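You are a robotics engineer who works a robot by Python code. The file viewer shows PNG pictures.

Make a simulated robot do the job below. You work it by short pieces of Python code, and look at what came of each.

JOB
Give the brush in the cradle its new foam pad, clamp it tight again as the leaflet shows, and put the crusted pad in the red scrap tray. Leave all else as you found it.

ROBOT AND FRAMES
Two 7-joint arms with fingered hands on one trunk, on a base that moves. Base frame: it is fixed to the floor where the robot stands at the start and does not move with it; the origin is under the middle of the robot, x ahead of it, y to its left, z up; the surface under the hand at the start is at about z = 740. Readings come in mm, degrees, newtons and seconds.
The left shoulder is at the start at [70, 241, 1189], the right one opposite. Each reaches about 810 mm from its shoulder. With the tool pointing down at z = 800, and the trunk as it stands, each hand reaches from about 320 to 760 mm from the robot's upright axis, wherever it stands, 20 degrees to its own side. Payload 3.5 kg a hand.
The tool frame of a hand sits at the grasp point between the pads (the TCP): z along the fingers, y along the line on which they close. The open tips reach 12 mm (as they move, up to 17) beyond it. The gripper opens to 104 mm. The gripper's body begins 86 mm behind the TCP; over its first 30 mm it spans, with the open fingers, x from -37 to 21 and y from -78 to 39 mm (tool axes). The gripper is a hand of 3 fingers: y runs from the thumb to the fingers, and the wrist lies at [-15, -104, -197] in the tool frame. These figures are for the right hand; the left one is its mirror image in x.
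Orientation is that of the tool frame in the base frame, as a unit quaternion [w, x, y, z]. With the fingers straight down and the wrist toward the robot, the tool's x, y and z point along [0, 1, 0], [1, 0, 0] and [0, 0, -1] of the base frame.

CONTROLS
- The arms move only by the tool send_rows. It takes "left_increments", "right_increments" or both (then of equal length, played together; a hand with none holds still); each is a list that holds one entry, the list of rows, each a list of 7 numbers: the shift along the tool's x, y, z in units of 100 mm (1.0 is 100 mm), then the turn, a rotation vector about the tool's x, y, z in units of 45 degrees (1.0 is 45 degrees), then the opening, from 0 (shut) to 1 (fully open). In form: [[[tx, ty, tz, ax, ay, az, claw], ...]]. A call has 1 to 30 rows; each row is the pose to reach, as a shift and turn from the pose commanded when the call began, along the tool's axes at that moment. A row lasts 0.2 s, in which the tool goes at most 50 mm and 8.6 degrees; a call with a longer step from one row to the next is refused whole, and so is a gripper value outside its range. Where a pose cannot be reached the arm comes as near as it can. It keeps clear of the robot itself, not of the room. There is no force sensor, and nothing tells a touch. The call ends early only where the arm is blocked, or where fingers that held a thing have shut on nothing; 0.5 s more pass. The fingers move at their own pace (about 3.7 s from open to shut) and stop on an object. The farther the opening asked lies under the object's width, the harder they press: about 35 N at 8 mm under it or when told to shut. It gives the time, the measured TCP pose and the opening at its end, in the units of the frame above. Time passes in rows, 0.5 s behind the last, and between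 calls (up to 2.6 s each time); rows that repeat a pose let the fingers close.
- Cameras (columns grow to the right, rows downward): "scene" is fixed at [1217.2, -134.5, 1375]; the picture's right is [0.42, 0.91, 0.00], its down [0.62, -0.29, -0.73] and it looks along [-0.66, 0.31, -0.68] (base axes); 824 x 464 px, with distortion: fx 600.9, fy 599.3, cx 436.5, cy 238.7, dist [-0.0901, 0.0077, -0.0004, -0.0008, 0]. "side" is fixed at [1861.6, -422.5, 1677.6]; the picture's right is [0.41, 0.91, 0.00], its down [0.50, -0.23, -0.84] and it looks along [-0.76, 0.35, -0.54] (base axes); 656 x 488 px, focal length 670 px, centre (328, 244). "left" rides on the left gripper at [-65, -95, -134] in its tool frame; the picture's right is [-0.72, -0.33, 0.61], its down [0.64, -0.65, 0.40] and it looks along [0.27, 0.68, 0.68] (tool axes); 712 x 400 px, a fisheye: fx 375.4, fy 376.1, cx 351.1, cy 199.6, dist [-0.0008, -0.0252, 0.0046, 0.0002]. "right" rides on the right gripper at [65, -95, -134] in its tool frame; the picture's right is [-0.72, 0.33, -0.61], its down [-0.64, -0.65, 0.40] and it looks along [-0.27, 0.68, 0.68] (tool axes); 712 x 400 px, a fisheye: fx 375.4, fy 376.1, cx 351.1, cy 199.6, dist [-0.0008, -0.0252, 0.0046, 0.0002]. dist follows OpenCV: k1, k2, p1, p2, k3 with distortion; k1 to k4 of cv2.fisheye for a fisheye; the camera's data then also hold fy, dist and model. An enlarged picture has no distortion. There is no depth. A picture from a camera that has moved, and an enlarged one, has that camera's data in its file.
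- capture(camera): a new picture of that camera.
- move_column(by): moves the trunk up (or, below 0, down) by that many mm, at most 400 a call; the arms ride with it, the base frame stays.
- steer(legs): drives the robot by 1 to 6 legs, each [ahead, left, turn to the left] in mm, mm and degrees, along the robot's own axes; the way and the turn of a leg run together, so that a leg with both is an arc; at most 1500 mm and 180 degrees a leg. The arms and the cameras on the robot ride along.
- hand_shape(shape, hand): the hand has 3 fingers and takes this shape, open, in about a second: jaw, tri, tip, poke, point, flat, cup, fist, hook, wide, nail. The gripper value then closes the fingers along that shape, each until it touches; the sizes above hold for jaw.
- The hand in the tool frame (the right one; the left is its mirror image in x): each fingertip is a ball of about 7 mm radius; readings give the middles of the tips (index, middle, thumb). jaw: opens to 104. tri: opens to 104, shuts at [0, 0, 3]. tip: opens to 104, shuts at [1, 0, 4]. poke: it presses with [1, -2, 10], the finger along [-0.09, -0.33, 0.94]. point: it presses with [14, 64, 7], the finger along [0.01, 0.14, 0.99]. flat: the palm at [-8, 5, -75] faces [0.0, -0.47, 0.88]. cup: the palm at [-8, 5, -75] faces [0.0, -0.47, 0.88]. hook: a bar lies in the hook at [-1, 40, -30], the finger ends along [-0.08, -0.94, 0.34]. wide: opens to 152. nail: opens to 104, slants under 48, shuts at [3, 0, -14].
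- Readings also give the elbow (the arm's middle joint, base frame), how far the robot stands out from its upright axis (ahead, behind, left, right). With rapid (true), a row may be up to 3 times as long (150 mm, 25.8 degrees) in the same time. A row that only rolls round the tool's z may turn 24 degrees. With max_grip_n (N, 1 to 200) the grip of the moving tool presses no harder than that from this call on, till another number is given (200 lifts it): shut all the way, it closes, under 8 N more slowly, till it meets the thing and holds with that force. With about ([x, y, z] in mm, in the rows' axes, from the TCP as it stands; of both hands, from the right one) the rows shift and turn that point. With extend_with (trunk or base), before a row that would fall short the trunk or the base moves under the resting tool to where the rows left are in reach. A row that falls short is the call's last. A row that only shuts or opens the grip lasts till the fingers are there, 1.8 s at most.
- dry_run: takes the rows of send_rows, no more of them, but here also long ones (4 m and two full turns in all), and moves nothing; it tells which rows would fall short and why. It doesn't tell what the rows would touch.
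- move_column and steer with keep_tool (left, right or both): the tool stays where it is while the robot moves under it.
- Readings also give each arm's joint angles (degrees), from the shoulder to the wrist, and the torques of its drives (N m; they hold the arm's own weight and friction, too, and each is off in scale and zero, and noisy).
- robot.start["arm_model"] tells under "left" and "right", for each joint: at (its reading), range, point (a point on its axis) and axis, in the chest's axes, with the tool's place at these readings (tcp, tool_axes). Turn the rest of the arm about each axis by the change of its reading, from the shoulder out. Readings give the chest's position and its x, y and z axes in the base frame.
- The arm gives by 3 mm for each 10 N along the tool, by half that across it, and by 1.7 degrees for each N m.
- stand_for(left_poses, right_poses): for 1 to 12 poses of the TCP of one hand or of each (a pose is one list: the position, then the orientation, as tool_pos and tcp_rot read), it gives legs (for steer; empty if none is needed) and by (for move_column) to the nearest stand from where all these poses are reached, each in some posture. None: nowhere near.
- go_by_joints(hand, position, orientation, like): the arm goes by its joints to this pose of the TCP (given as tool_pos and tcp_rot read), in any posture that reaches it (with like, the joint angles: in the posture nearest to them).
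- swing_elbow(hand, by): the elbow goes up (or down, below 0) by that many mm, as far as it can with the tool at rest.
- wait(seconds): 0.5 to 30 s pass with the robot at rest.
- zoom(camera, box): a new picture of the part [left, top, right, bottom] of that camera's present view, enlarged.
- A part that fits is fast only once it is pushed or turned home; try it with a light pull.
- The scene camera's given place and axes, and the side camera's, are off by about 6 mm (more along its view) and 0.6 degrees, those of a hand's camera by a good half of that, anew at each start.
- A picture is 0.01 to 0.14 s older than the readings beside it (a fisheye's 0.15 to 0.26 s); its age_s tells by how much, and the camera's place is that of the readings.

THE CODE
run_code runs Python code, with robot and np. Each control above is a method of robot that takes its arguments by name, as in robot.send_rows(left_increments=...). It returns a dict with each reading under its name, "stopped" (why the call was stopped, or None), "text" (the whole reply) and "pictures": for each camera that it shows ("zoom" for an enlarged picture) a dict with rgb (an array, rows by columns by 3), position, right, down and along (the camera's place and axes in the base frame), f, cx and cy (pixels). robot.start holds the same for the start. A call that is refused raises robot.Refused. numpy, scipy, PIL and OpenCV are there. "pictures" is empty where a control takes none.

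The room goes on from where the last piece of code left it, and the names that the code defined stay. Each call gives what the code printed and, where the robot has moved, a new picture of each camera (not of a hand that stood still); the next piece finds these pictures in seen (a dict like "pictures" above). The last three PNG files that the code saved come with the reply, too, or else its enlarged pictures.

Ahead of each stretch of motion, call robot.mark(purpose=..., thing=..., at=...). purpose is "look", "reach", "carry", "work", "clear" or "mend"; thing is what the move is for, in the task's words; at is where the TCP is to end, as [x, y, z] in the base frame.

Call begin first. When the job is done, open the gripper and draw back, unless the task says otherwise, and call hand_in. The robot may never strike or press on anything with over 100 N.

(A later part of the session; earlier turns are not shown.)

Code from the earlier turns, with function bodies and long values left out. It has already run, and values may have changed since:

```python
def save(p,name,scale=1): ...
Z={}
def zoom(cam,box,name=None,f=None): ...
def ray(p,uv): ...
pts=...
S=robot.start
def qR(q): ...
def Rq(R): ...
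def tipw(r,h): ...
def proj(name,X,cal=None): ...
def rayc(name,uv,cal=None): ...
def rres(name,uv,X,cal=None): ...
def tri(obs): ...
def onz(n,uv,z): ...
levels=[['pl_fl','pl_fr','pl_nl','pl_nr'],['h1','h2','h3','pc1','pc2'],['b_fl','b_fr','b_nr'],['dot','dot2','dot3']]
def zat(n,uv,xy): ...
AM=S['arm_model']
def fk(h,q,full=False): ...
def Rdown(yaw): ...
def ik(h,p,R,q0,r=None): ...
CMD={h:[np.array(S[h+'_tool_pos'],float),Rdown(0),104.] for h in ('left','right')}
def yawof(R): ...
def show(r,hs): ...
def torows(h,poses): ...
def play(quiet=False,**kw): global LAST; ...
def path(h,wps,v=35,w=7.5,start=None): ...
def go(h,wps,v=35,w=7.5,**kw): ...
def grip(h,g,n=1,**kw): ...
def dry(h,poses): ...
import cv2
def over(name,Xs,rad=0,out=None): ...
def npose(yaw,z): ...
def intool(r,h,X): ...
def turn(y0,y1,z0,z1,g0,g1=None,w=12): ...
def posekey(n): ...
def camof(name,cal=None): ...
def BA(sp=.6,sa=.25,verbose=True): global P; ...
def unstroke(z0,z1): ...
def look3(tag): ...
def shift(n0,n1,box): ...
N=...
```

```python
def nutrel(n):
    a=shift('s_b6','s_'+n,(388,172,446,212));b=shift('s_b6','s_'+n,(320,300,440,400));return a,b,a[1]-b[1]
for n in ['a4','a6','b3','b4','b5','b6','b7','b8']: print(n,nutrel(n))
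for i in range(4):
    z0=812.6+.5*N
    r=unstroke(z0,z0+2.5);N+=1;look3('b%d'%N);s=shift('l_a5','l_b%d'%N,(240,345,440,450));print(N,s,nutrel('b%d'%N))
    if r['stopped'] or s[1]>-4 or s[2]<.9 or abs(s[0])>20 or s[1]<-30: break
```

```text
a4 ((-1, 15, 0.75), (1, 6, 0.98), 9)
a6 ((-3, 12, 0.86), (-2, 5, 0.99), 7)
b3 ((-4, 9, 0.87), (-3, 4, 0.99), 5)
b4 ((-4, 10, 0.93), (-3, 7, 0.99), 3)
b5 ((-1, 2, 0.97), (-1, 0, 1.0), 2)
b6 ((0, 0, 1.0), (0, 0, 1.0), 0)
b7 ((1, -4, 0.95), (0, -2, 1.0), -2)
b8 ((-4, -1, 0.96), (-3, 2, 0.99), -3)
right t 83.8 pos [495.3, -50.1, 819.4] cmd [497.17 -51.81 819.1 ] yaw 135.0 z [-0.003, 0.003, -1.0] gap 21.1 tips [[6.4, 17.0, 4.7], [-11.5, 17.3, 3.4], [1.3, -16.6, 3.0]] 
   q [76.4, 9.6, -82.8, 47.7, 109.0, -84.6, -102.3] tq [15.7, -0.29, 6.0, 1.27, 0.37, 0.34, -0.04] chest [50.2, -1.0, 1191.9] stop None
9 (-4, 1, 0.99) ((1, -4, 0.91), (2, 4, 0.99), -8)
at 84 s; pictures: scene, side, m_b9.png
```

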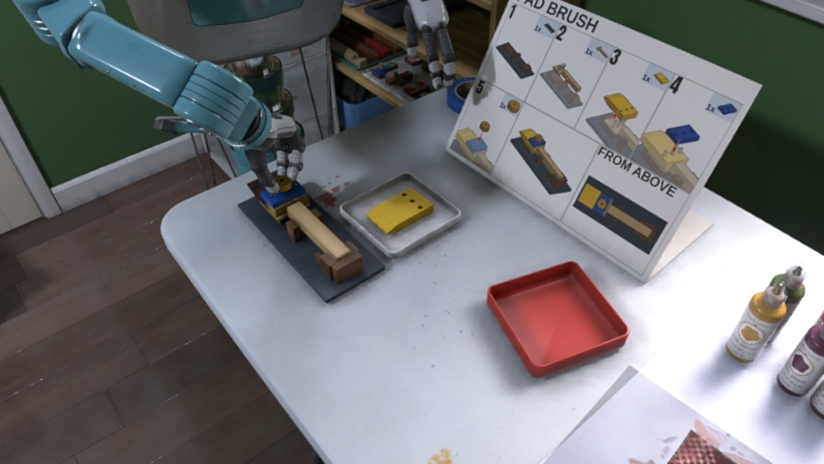

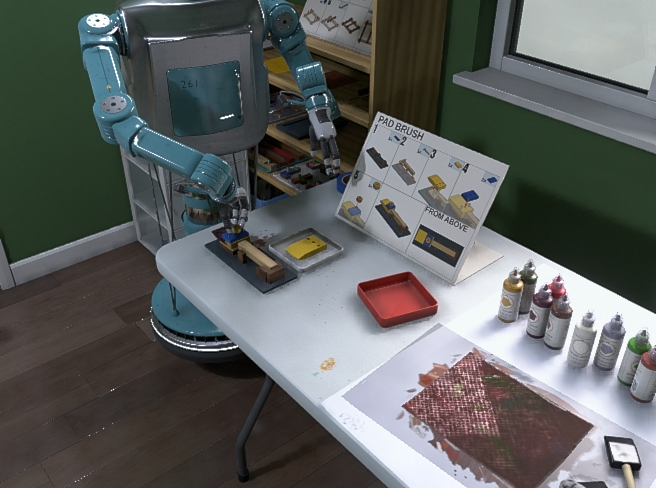

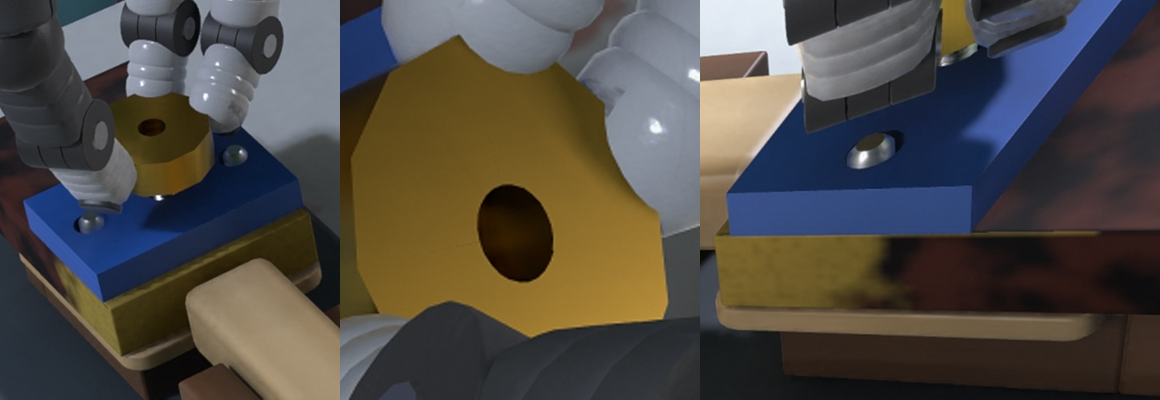

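```python
FREE=[CMD['right'][0].copy(),CMD['right'][1].copy()];rFREE=r
robot.mark(purpose='carry',thing='clamp nut of the brush',at=(FREE[0]+[0,0,10]).tolist())
r=go('right',[(FREE[0]+[0,0,10],None,None)],v=3)
zoom('scene',[232,150,332,225],'s_c1');zoom('side',[205,210,265,255],'d_c1');zoom('left',[565,0,645,40],'l_c1');zoom('right',[300,215,400,315]);print(shift('l_a5','l_c1',(240,345,440,450)))
```

```text
right t 85.3 pos [496.7, -52.4, 828.9] cmd [497.17 -51.81 829.1 ] yaw 135.0 z [0.0, 0.0, -1.0] gap 20.4 tips [[6.6, 15.4, 4.2], [-10.9, 16.3, 2.1], [-0.1, -17.6, 1.8]] 
   q [77.9, 10.5, -84.5, 49.5, 110.7, -84.1, -101.1] tq [13.94, -0.46, 6.08, 0.93, 0.51, -0.24, 0.02] chest [49.9, -0.9, 1192.6] stop None
(1, -2, 0.99)
at 85 s; pictures: scene, right, side, s_c1.png, d_c1.png, l_c1.png
```

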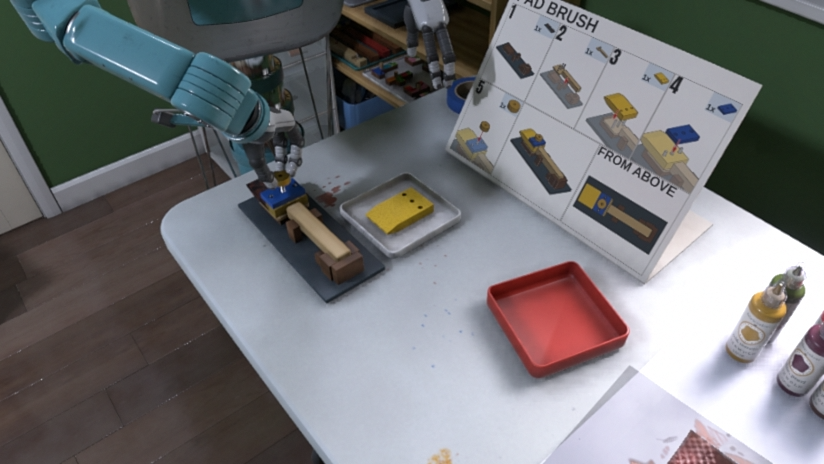

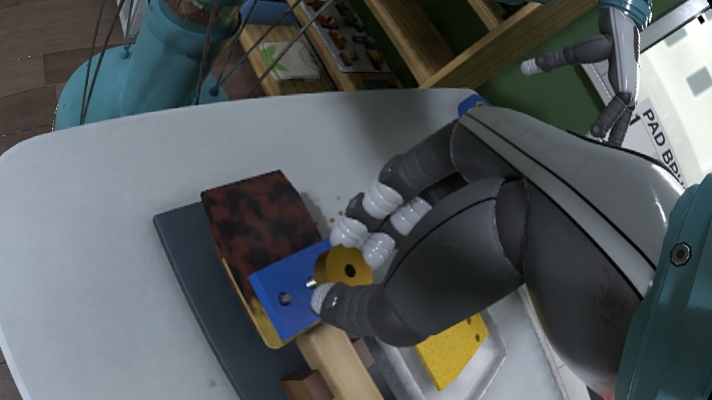

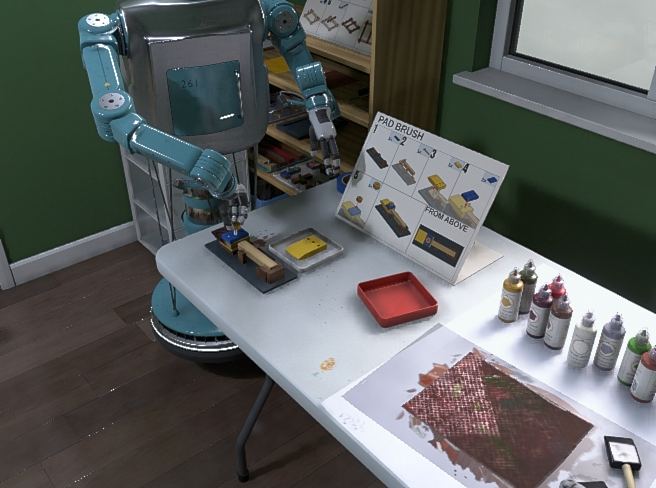

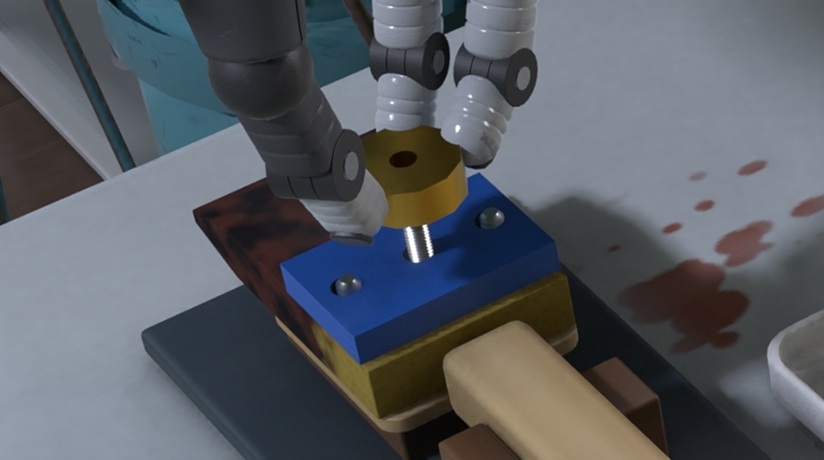

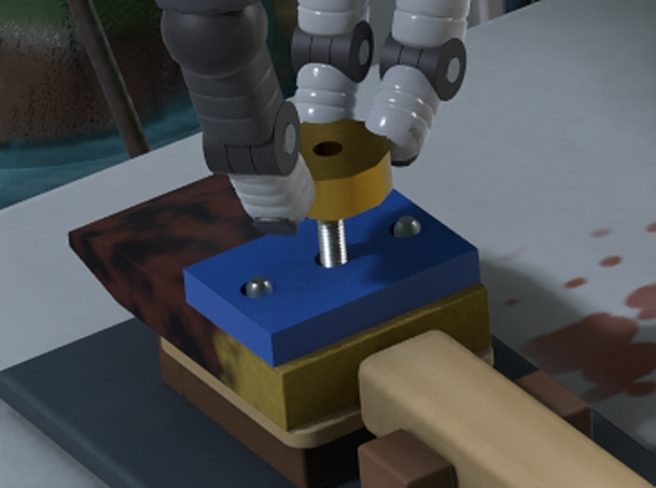

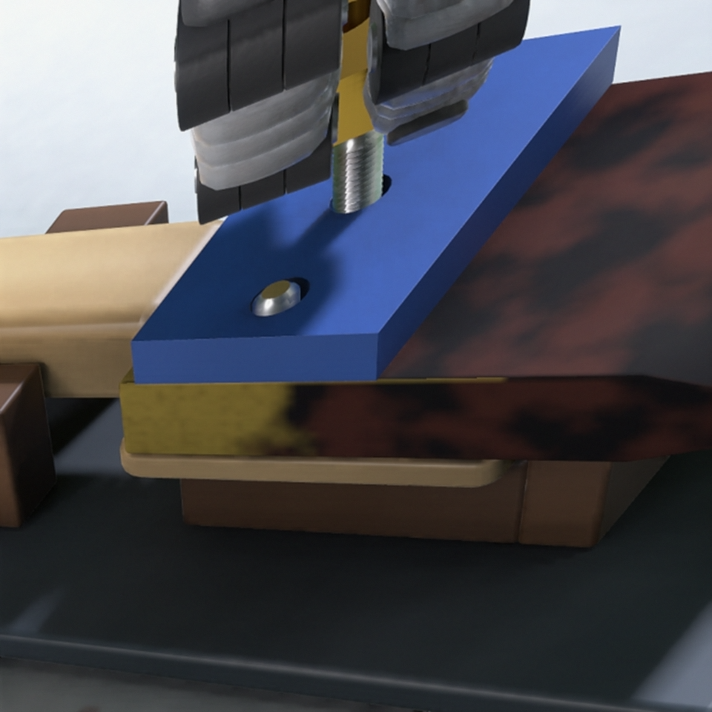

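```python
rC1=r
Z['s_full']=zoom('scene',[140,130,480,464])
U=np.array([np.cos(np.radians(15.5)),np.sin(np.radians(15.5)),0]);V=np.array([-U[1],U[0],0])
G=np.array([495.5,-48.7,0])-22*U
rng=np.random.default_rng(0)
def best(h,p,yaw,dz=0,dx=0,dy=0):
    rr=dict(S);rr['chest position']=np.array(S['chest position'])+[dx,dy,dz];rg=np.array(AM[h]['range']);o=[]
    for q3 in (-10,-30,-50,-70,-90):
        q,e,pp=ik(h,p,Rdown(yaw),np.array([45,0,q3,80,0,-95,60.]),rr);o.append((round(e,1),-round(np.minimum(q-rg[:,0],rg[:,1]-q).min(),1),q.round().tolist()))
    return sorted(o)[0]
for dz in (0,60,120):
    for z in (787,835): print(dz,z,best('right',G+[0,0,z],-74.5,dz))
    print('pick',best('right',[561,112,757],16,dz))
dry('right',[([480,-120,860],90,20),([480,-120,860],45,20),([561,112,840],16,20),([561,112,757],16,20),([561,112,840],16,20),([520,30,840],-30,20),(G+[0,0,835],-74.5,20),(G+[0,0,787],-74.5,20)])
print(robot.stand_for(right_poses=[[*(G+[0,0,z]),*Rq(Rdown(-74.5))] for z in (787,835)]+[[561,112,757,*Rq(Rdown(16))]]+[[495,-49,815,*Rq(Rdown(y))] for y in (-45,45,135)])['text'])
save(Z['s_full'],'a.png')
```

```text
0 787 (np.float64(0.0), np.float64(-1.0), [34.0, -19.0, -33.0, 72.0, -38.0, -114.0, 100.0])
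0 835 (np.float64(19.4), np.float64(-1.0), [31.0, -22.0, -28.0, 80.0, -47.0, -114.0, 90.0])
pick (np.float64(0.0), np.float64(-10.5), [59.0, -12.0, -72.0, 47.0, 16.0, -56.0, 52.0])
60 787 (np.float64(0.0), np.float64(-7.6), [36.0, -15.0, -40.0, 60.0, -27.0, -107.0, 111.0])
60 835 (np.float64(0.0), np.float64(-2.0), [34.0, -18.0, -35.0, 70.0, -35.0, -113.0, 102.0])
pick (np.float64(1.5), np.float64(-1.0), [61.0, -22.0, -89.0, 21.0, 28.0, -37.0, 55.0])
120 787 (np.float64(0.0), np.float64(-10.3), [46.0, -13.0, -63.0, 41.0, -0.0, -96.0, 128.0])
120 835 (np.float64(0.0), np.float64(-9.3), [38.0, -13.0, -46.0, 57.0, -19.0, -106.0, 116.0])
pick (np.float64(31.0), np.float64(-1.0), [55.0, -22.0, -90.0, 16.0, 21.0, -29.0, 60.0])
right hand would fall short: row 7, 8 (row 7: the arm is stretched; short by 36.0 mm and 122.0 degrees; another posture of the arm reaches the last pose; with extend_with the robot looks for a place from which the rows are in reach)
right fingertips at the last pose, as now bent (base frame): [[484.0, -69.0, 783.0], [467.0, -74.0, 784.0], [469.0, -39.0, 785.0]]
legs: []
by: -200.0
at 85 s; pictures: scene, side, a.png
```

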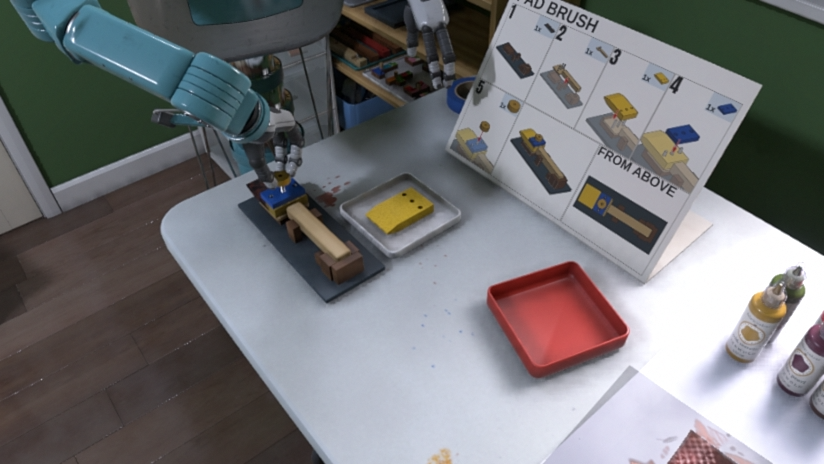

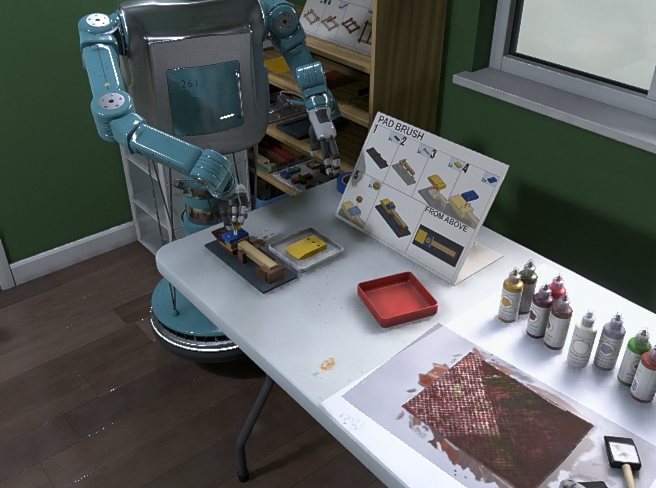

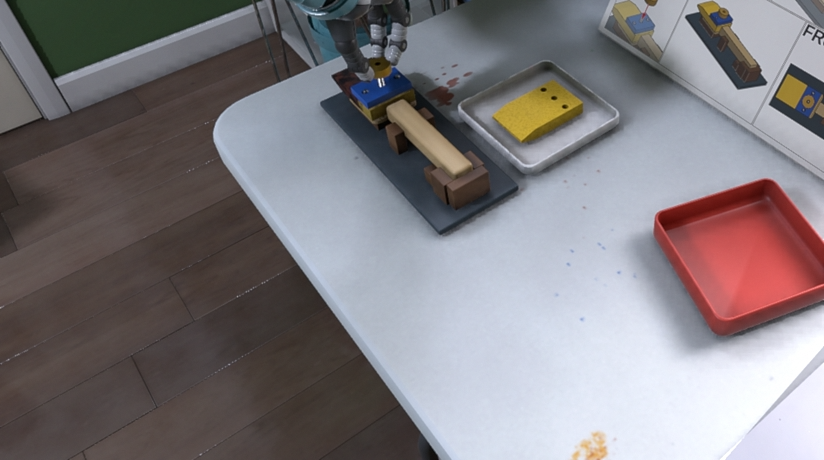

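```python
for uv in [(215,130),(250,190),(300,265),(400,395),(280,82),(450,10)]: print('edge',onz('s_full',uv,740.7))
for uv in [(100,195),(430,25),(703,225),(368,420)]: print('white',onz('s_pad',uv,756))
dry('left',[([440,120,880],-40,70),([495,-49,850],-74.5,70),([495,-49,800],-74.5,70),([495,-49,830],-74.5,70),([425,115,800],-45,70),([425,115,750],-45,70),([425,115,800],-45,70),([561,112,800],16,20),([561,112,757],16,20),([561,112,840],16,20),([520,30,840],-30,20),(G+[0,0,835],-74.5,20),(G+[0,0,787],-74.5,20),([520,-150,850],-60,40),([520,-150,752],-60,40),([520,-150,850],-60,40)]+[([495,-49,820],y,30) for y in (-30,0,30,45,55,30,-10,-50,-90,-120,-130,-135)])
X,e=tri([('s_c1',(402.5,158.5)),('d_c1',(327,148.5))]);print(X,e)
Z['r_c1']=zoom('right',[300,215,400,315],'r_c1')
```

```text
edge [ 426.87 -234.41  740.7 ]
edge [ 539.98 -211.77  740.7 ]
edge [ 662.77 -182.17  740.7 ]
edge [ 838.21 -130.66  740.7 ]
edge [ 368.84 -151.99  740.7 ]
edge [305.01  85.79 740.7 ]
white [517.41  28.44 756.  ]
white [480.04 155.36 756.  ]
white [606.56 193.58 756.  ]
white [642.75  67.68 756.  ]
left hand would fall short: row 14, 15, 16 (row 14: the arm would meet the other arm; short by 8.0 mm and 1.0 degrees; another posture of the arm reaches the last pose; with extend_with the robot looks for a place from which the rows are in reach)
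left fingertips at the last pose, as now bent (base frame): [[450.0, -86.0, 817.0], [461.0, -99.0, 816.0], [537.0, -7.0, 818.0]]
[496.51 -48.48 827.6 ] [0.02 0.02]
at 85 s; pictures: scene, side, r_c1.png
```

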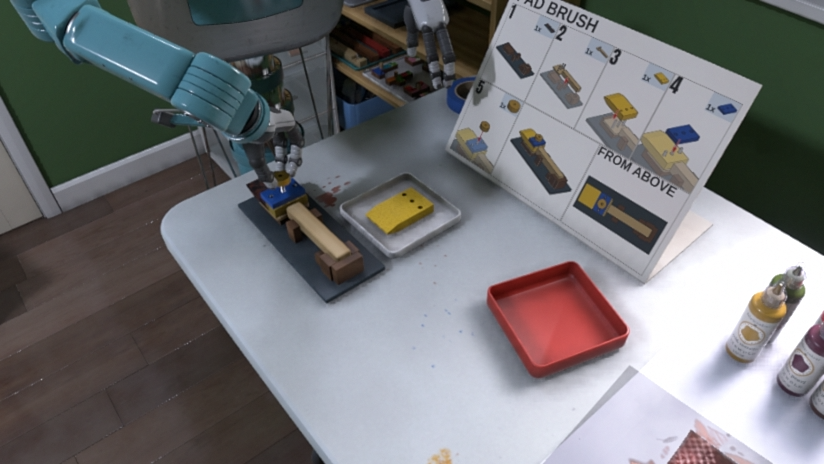

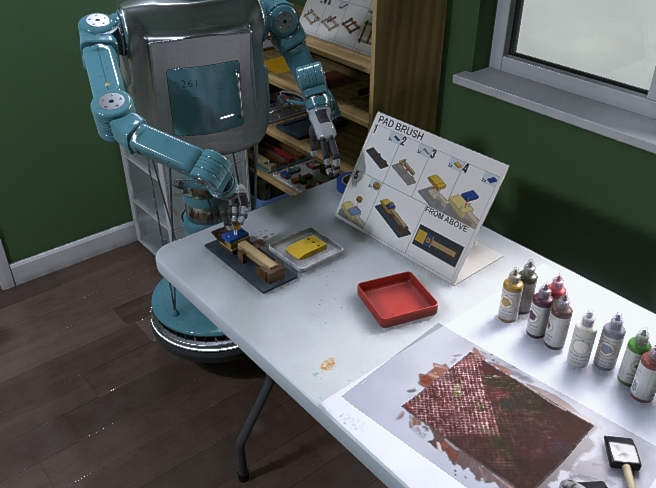

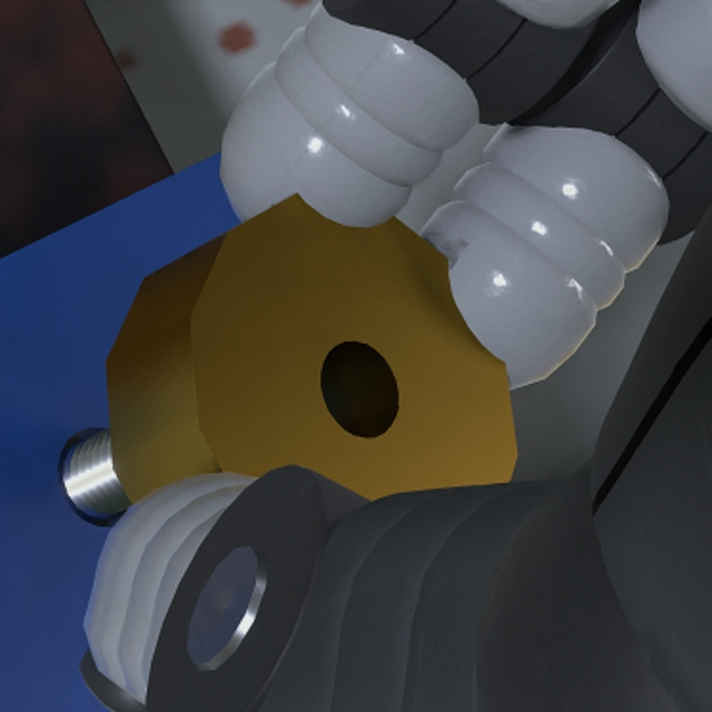

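```python
NS=np.array([520,-156,0.])
robot.mark(purpose='carry',thing='clamp nut of the brush',at=(NS+[0,0,753]).tolist())
p=CMD['right'][0]
r=go('right',[(p+[0,-3,15],133,None),([515,-135,835],112,None),(NS+[0,0,795],105,None),(NS+[0,0,759],105,None)],v=28)
zoom('scene',[175,205,275,280],'s_c2');zoom('side',[175,245,235,290],'d_c2');zoom('right',[260,180,420,340],'r_c2')
```

```text
right t 87.5 pos [517.8, -157.2, 761.7] cmd [ 520. -156.  759.] yaw 105.2 z [-0.004, -0.001, -1.0] gap 21.1 tips [[7.0, 17.3, 4.2], [-10.9, 16.3, 2.1], [-0.6, -17.6, 2.3]] 
   q [68.3, 26.8, -80.1, 53.9, 109.9, -67.9, -91.3] tq [13.71, 1.33, 5.64, 1.42, 0.47, -0.04, 0.01] chest [49.4, -0.2, 1191.3] stop None
at 88 s; pictures: scene, right, side, s_c2.png, d_c2.png, r_c2.png
```

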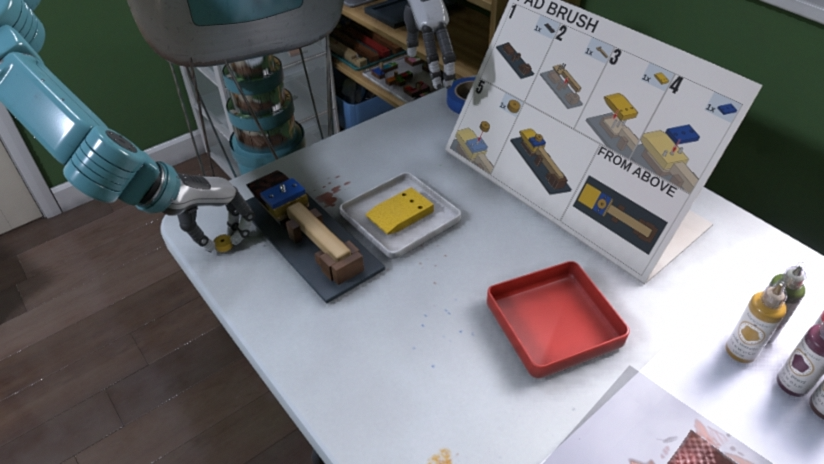

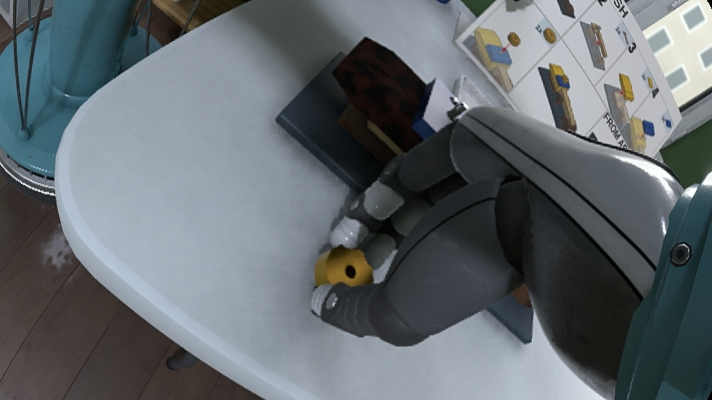

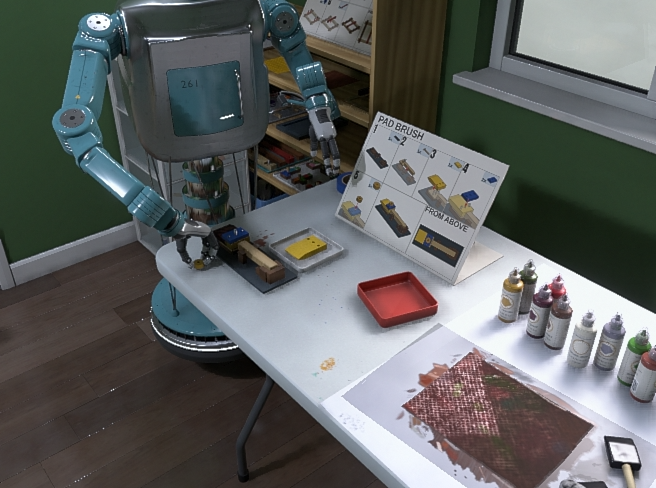

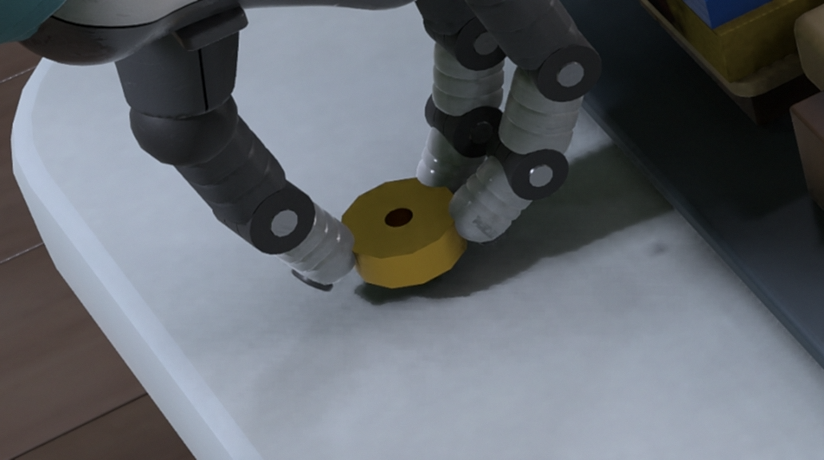

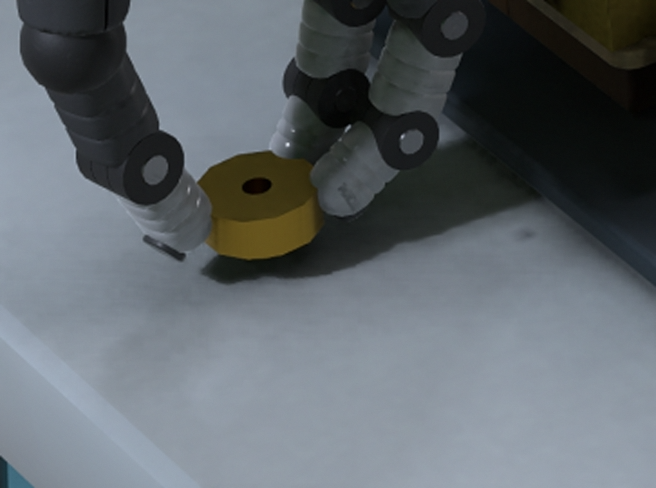

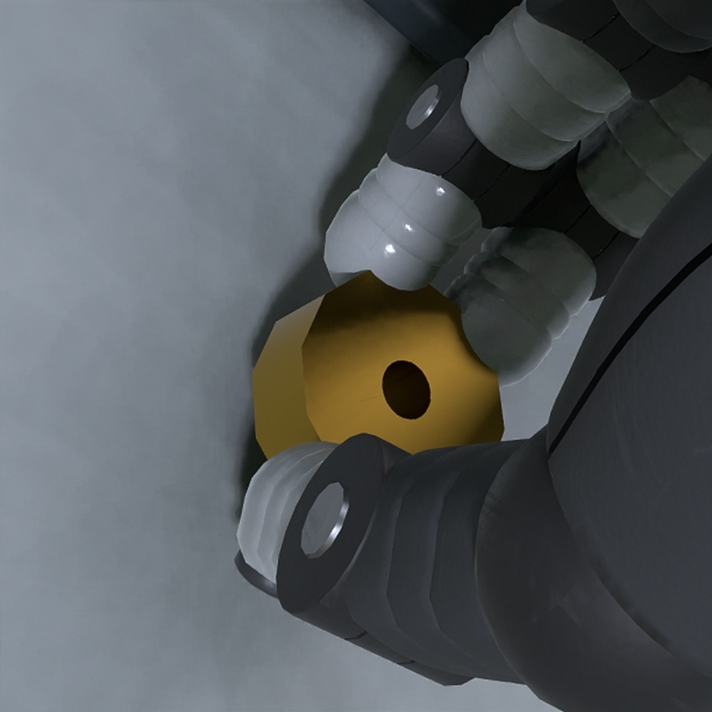

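```python
X,e=tri([('s_c2',(398.5,217)),('d_c2',(257,186)),('r_c2',(406.5,389.5))]);print(X,e)
def camtool(n):
    p=Z[n];R=np.array([p['right'],p['down'],p['along']],float).T;return np.array(p['position']),R
M={}
for h,n in [('right','r_head'),('left','l_head')]:
    sx=1 if h=='right' else -1
    A=np.array([[-.72,.33*sx,-.61*sx],[-.64*sx,-.65,.40],[-.27*sx,.68,.68]]).T;u,_,vt=np.linalg.svd(A);M[h]=(np.array([65.*sx,-95,-134]),u@vt)
def tcpcam(n):
    h='right' if n[0]=='r' else 'left';o,R=camtool(n);Rt=R@M[h][1].T;return o-Rt@M[h][0],yawof(Rt)
for n in ['r_head','r_a1','r_a2','r_a4','r_a5','r_a6','r_b9','r_c1','r_c2','l_head']: print(n,tcpcam(n))
print(r['robot x, y, heading'],r['chest axes'])
```

```text
[ 521.44 -152.99  759.02] [0.12 0.13 0.03]
r_head (array([465.69, -85.89, 943.08]), np.float64(0.012803859725731956))
r_a1 (array([495.96, -47.49, 850.6 ]), np.float64(-44.95842128696169))
r_a2 (array([496.17, -47.21, 812.66]), np.float64(-44.66920407806338))
r_a4 (array([495.98, -50.6 , 813.88]), np.float64(134.79435300938067))
r_a5 (array([493.93, -44.  , 813.81]), np.float64(-45.08273566413375))
r_a6 (array([494.93, -50.49, 815.33]), np.float64(135.27722639273404))
r_b9 (array([494.9 , -48.77, 819.52]), np.float64(135.09930112140003))
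r_c1 (array([495.63, -50.52, 828.22]), np.float64(134.99829813688854))
r_c2 (array([ 518.35, -154.16,  760.25]), np.float64(105.15266131939507))
l_head (array([390.76, 233.49, 886.86]), np.float64(0.10937742992079927))
[-3.1, 1.3, 0.1] [[0.9903, 0.0, -0.1388], [0.0, 1.0, 0.0], [0.1388, 0.0, 0.9903]]
at 88 s; pictures: none, as the robot has not moved
```

```python
pp=path('right',[(NS+[0,0,751.5],105,None)],v=4)
r=play(right=pp)
zoom('scene',[175,205,275,280],'s_c3')
robot.mark(purpose='clear',thing='clamp nut of the brush',at=[520,-235,840])
r=play(right=[(pp[-1][0],pp[-1][1],44)]+path('right',[(NS+[0,0,785],105,48),([520,-235,840],90,76)],start=[pp[-1][0],pp[-1][1],44]))
zoom('scene',[175,205,275,280],'s_c4')
zoom('scene',[232,150,332,225],'s_c5');zoom('left',[565,0,645,40],'l_c5');print(shift('l_c1','l_c5',(240,345,440,450)))
PL=np.array([495.6,-48.9,0])
robot.mark(purpose='reach',thing='blue clamp plate',at=(PL+[0,0,800]).tolist())
r=go('left',[([425,120,885],-30,90),(PL+[0,0,838],-74.5,74)])
zoom('left',[290,170,490,370],'l_c6');zoom('scene',[232,130,332,225],'s_c6')
```

```text
right t 88.5 pos [519.0, -155.8, 754.4] cmd [ 520.  -156.   751.5] yaw 105.2 z [-0.002, -0.0, -1.0] gap 21.1 tips [[6.2, 15.8, 4.0], [-10.9, 16.3, 2.1], [-0.2, -16.4, 2.0]] 
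   q [67.9, 25.8, -79.8, 52.0, 109.9, -67.9, -92.5] tq [11.85, 1.27, 3.83, 1.3, 0.12, 0.19, 0.04] chest [49.0, -0.2, 1191.4] stop None
right t 91.4 pos [518.1, -234.6, 841.2] cmd [ 520. -235.  840.] yaw 90.1 z [0.006, 0.002, -1.0] gap 75.4 tips [[6.5, 45.4, 3.8], [-11.3, 45.2, 4.3], [0.4, -45.6, 3.0]] 
   q [72.9, 46.7, -78.2, 74.7, 111.5, -64.6, -74.3] tq [12.25, 2.43, 7.42, 1.31, 0.44, 0.0, 0.03] chest [49.5, -0.3, 1190.9] stop None
(-1, 1, 0.97)
left t 94.2 pos [494.8, -49.7, 839.6] cmd [495.6 -48.9 838. ] yaw -74.7 z [-0.004, -0.001, -1.0] gap 73.2 tips [[-5.8, 44.6, 4.1], [10.8, 44.4, 3.9], [0.3, -44.0, 2.6]] 
   q [49.5, 4.6, -46.2, 81.2, 50.0, -74.3, -27.4] tq [11.28, -2.4, 3.14, 4.23, 0.26, 0.55, 0.15] chest [49.1, -0.1, 1191.7] stop None
at 94 s; pictures: scene, right, left, side, l_c5.png, l_c6.png, s_c6.png
```

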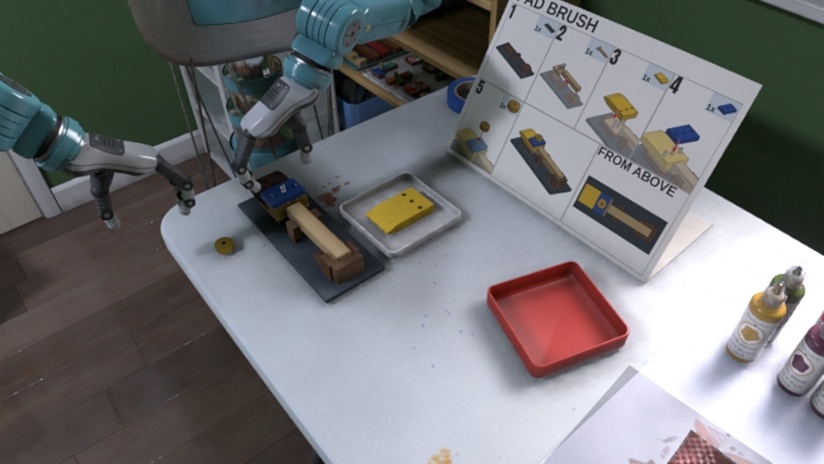

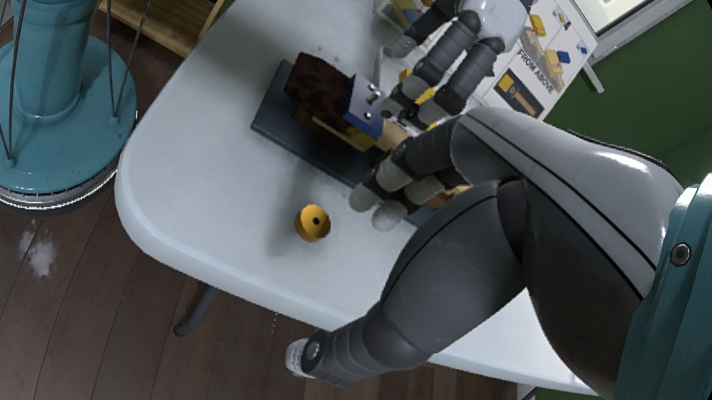

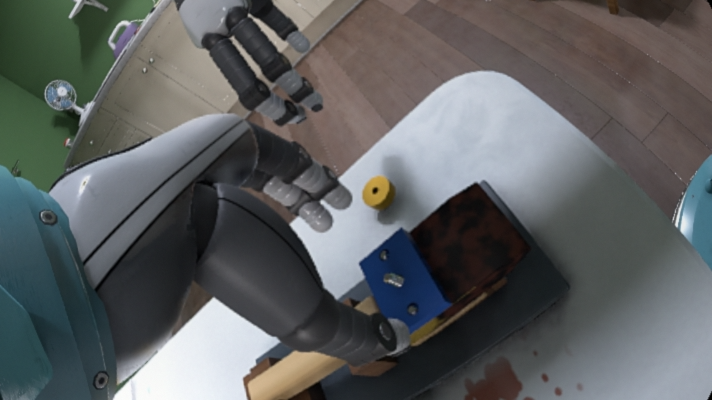

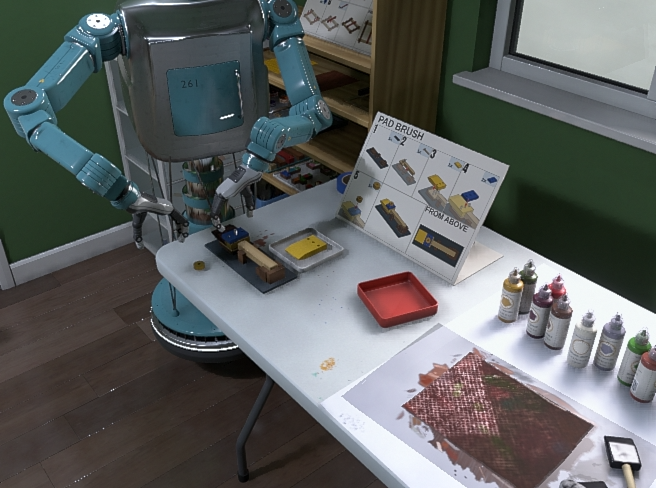

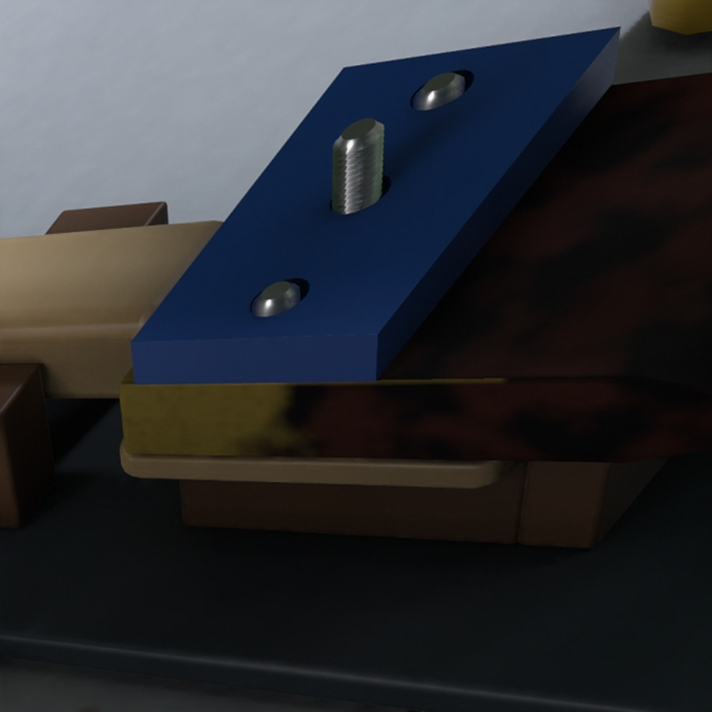

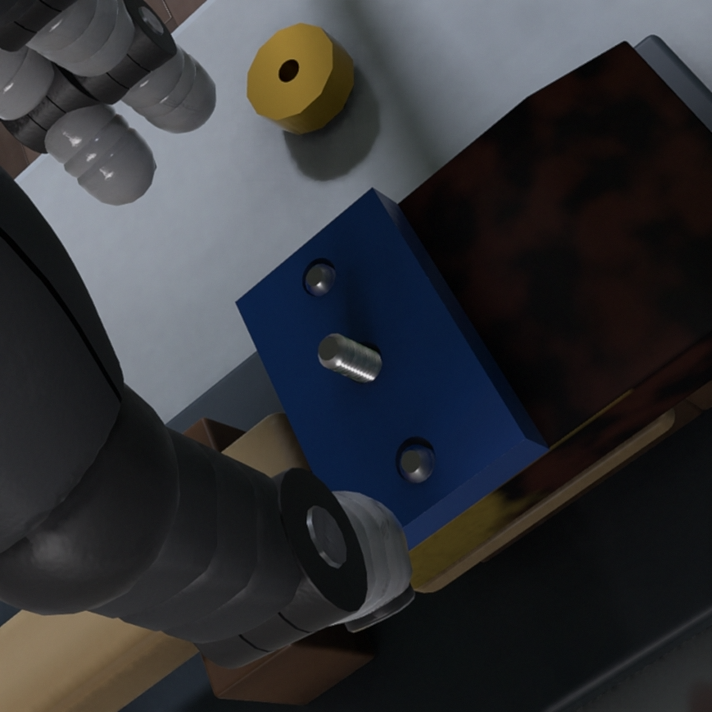

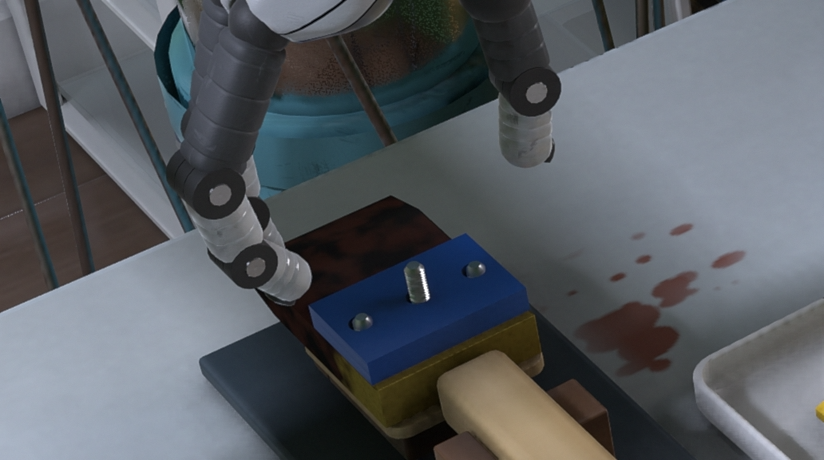

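```python
zoom('right',[270,30,430,260],'r_c6');zoom('scene',[175,205,275,280],'s_c7');zoom('side',[195,190,285,257],'d_c6');over('d_c6',tipw(r,'left'),7)
print(proj('s_c6',tipw(r,'left')))
for k,o in {'stud':[('s_c6',(414,263)),('l_c6',(327,347)),('l_c5',(359,129))],'nr':[('s_c6',(310,305)),('l_c6',(373,187)),('l_c5',(620,27))],'fr':[('s_c6',(367,364)),('l_c6',(236,302)),('l_c5',(344,68))],'nl':[('s_c6',(467,233)),('l_c6',(527,439)),('l_c5',(378,334))]}.items(): print(k,*tri(o))
```

```text
[[251.65 248.5 ]
 [279.01 275.38]
 [521.63 140.47]]
stud [494.78 -48.56 810.56] [0.3  0.87 0.64]
nr [485.52 -81.18 798.07] [0.58 1.16 0.83]
fr [520.21 -71.65 797.76] [0.3  0.97 0.8 ]
nl [470.18 -27.29 797.95] [0.4  0.92 0.78]
at 94 s; pictures: r_c6.png, s_c7.png, d_c6.png
```

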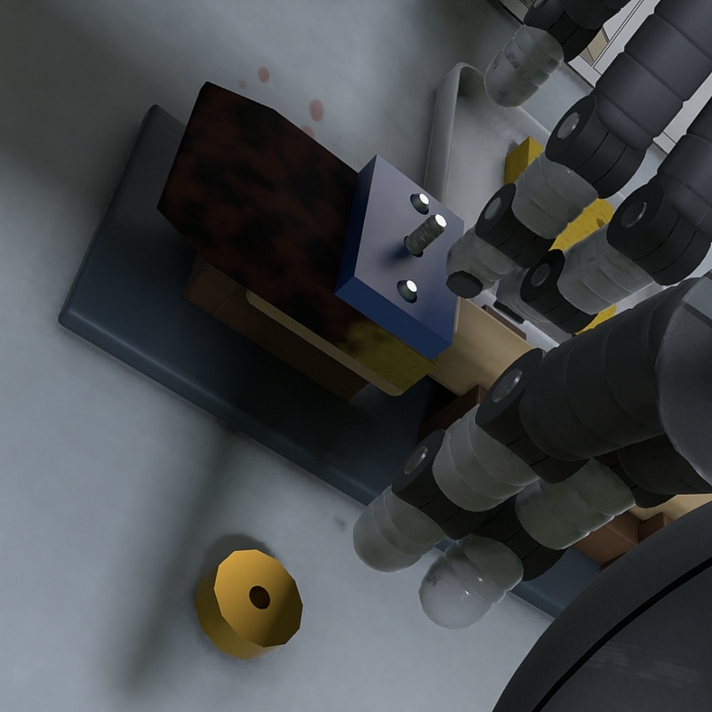

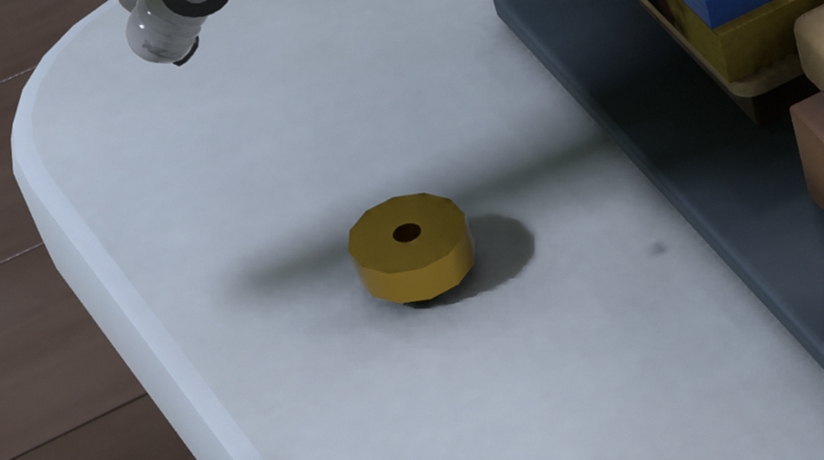

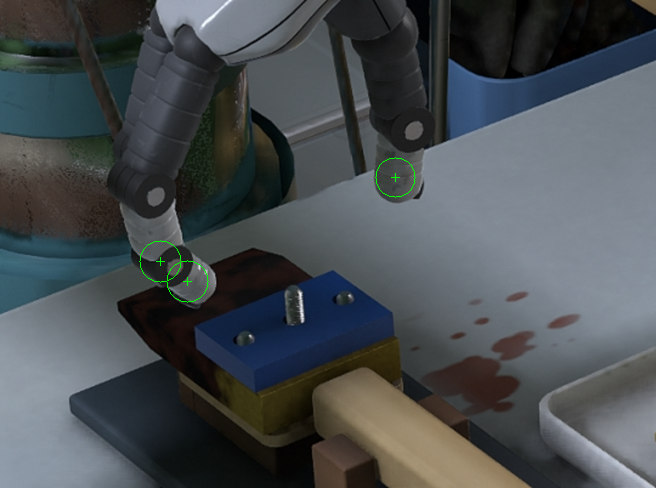

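```python
pts.update({'stud':[('s_c6',(414,263.5)),('l_c6',(327,347)),('l_c5',(359,129)),('r_c6',(440,220.5))],
'q_nr':[('s_c6',(310,305)),('l_c6',(373,187)),('l_c5',(620,27)),('r_c6',(354,275))],
'q_fr':[('s_c6',(367,364)),('l_c6',(236,302)),('l_c5',(344,68)),('r_c6',(452,343))],
'q_nl':[('s_c6',(467,233)),('l_c6',(527,439)),('l_c5',(378,334)),('r_c6',(377,155))],
'pinL':[('l_c6',(410,459)),('l_c5',(276,291)),('r_c6',(423.5,199)),('s_c6',(474,264))],
'pinR':[('l_c6',(314,274)),('l_c5',(441,81)),('r_c6',(411,288)),('s_c6',(361,316))],
'nut_t':[('s_c7',(406.5,232.5)),('l_c6',(289,70.5)),('r_c6',(259,597.5))]})
pts['dot'].append(('r_c6',(341,523)));pts['b_nr'].append(('r_c6',(61,316)));pts['dot2'].append(('r_c6',(264,75)));pts['dot3'].append(('r_c6',(316.5,110)))
levels.append(['q_nr','q_fr','q_nl'])
BA()
```

```text
s [-3.4   2.16  4.52 -1.11  0.58 -0.41]
d [ 3.42 -5.3  -0.55 -0.2  -0.05 -0.34]
r [-1.46  1.03  2.37 -0.19 -0.19  0.33]
l [ 0.4   1.72 -9.41 -0.35  0.06  0.19]
('l', 295.3) [-0.2  -0.41  0.21  0.07  0.14 -0.09]
('l', 407.1) [ 0.4   0.06 -0.17  0.12 -0.06  0.11]
('r', 370.1) [ 0.05 -0.04  0.15  0.    0.03  0.5 ]
('r', 453.7) [-0.17  0.43  0.12 -0.17  0.23  0.34]
('r', 474.3) [-0.42 -0.58  0.03 -0.1   0.11  0.04]
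('r', 517.8) [ 0.02 -0.86 -0.4  -0.02  0.17 -1.1 ]
nut [494.66 -48.39 811.92] [0.13 0.06 0.18 0.16 0.07]
pl_fl [504.48 -16.68 797.56] [0.15 0.09 0.49 0.07 0.22]
pl_fr [519.44 -70.54 797.6 ] [0.18 0.16 0.23 0.14]
pl_nl [469.76 -26.17 797.42] [0.11 0.32 0.24 0.16]
pl_nr [484.76 -80.11 797.75] [0.1  0.06 0.25 0.13 0.15]
tip_l [419.43 -39.95 781.41] [0.41 0.34 0.58 0.32]
tip_r [435.07 -93.86 782.4 ] [0.19 0.37 0.28 0.22]
h1 [535.41 128.98 759.73] [0.12 0.05 0.12 0.1 ]
h2 [554.6  134.5  759.74] [0.06 0.05 0.08 0.02]
h3 [573.76 140.06 759.67] [0.13 0.14 0.14 0.16 0.12]
pc1 [522.06 146.85 759.58] [0.31 0.26 0.1  0.25]
pc2 [575.4  162.29 759.48] [0.21 0.43 0.34 0.28 0.25]
pt1 [547.55  59.72 753.12] [0.12 0.24 0.19 0.12]
pt2 [600.72  74.93 753.15] [0.45 0.14 0.45 0.28 0.35]
b_fl [658.53  48.24 748.5 ] [0.17 0.3  0.37 0.28]
b_fr [685.41 -46.03 748.73] [0.1  0.32 0.24]
b_nr [ 436.35 -116.13  748.49] [0.44 0.45 0.24 0.51 0.26 1.16]
dot [537.45 -97.85 739.98] [0.2  0.31 0.36 0.1  0.44 0.47]
dot2 [425.05  53.28 740.43] [0.18 0.06 0.09 0.2 ]
dot3 [447.65  63.14 740.3 ] [0.26 0.12 0.08 0.35 0.13]
stud [495.58 -48.5  810.23] [0.27 0.19 0.17 0.22]
q_nr [486.14 -80.89 798.05] [0.25 0.11 0.15 0.29]
q_fr [520.69 -71.2  797.94] [0.4  0.11 0.09 0.4 ]
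q_nl [471.   -27.13 797.85] [0.02 0.26 0.23 0.33]
pinL [490.21 -29.48 800.02] [0.11 0.26 0.05 0.25]
pinR [501.1  -68.16 800.05] [0.07 0.14 0.29 0.29]
nut_t [ 521.83 -152.44  753.91] [0.22 0.11 0.22]
[1.34 0.95 1.   0.79 1.04 1.25 0.95 1.2  1.19 0.57 0.61]
at 94 s; pictures: none, as the robot has not moved
```

```python
PL=np.array([495.85,-49.15,0])
r=go('left',[(PL+0.7*V+[0,0,798],-74.4,68)],v=14)
zoom('scene',[232,150,332,225],'s_c8');zoom('side',[200,215,280,265],'d_c8');over('d_c8',tipw(r,'left'),7);zoom('right',[320,50,420,150],'r_c8');print(tipw(r,'left'))
```

```text
left t 95.6 pos [495.7, -47.2, 798.8] cmd [495.66 -48.48 798.  ] yaw -74.6 z [-0.002, -0.0, -1.0] gap 68.3 tips [[-6.0, 40.8, 4.0], [10.9, 42.3, 4.3], [0.3, -41.7, 2.9]] 
   q [47.1, 4.2, -47.1, 76.0, 49.5, -68.9, -31.5] tq [11.25, -2.3, 2.97, 4.53, 0.33, 0.53, 0.12] chest [49.3, -0.2, 1191.7] stop None
[[500.74 -88.13 794.8 ]
 [517.43 -85.09 794.47]
 [484.91  -6.92 795.91]]
at 96 s; pictures: scene, left, side, s_c8.png, d_c8.png, r_c8.png
```

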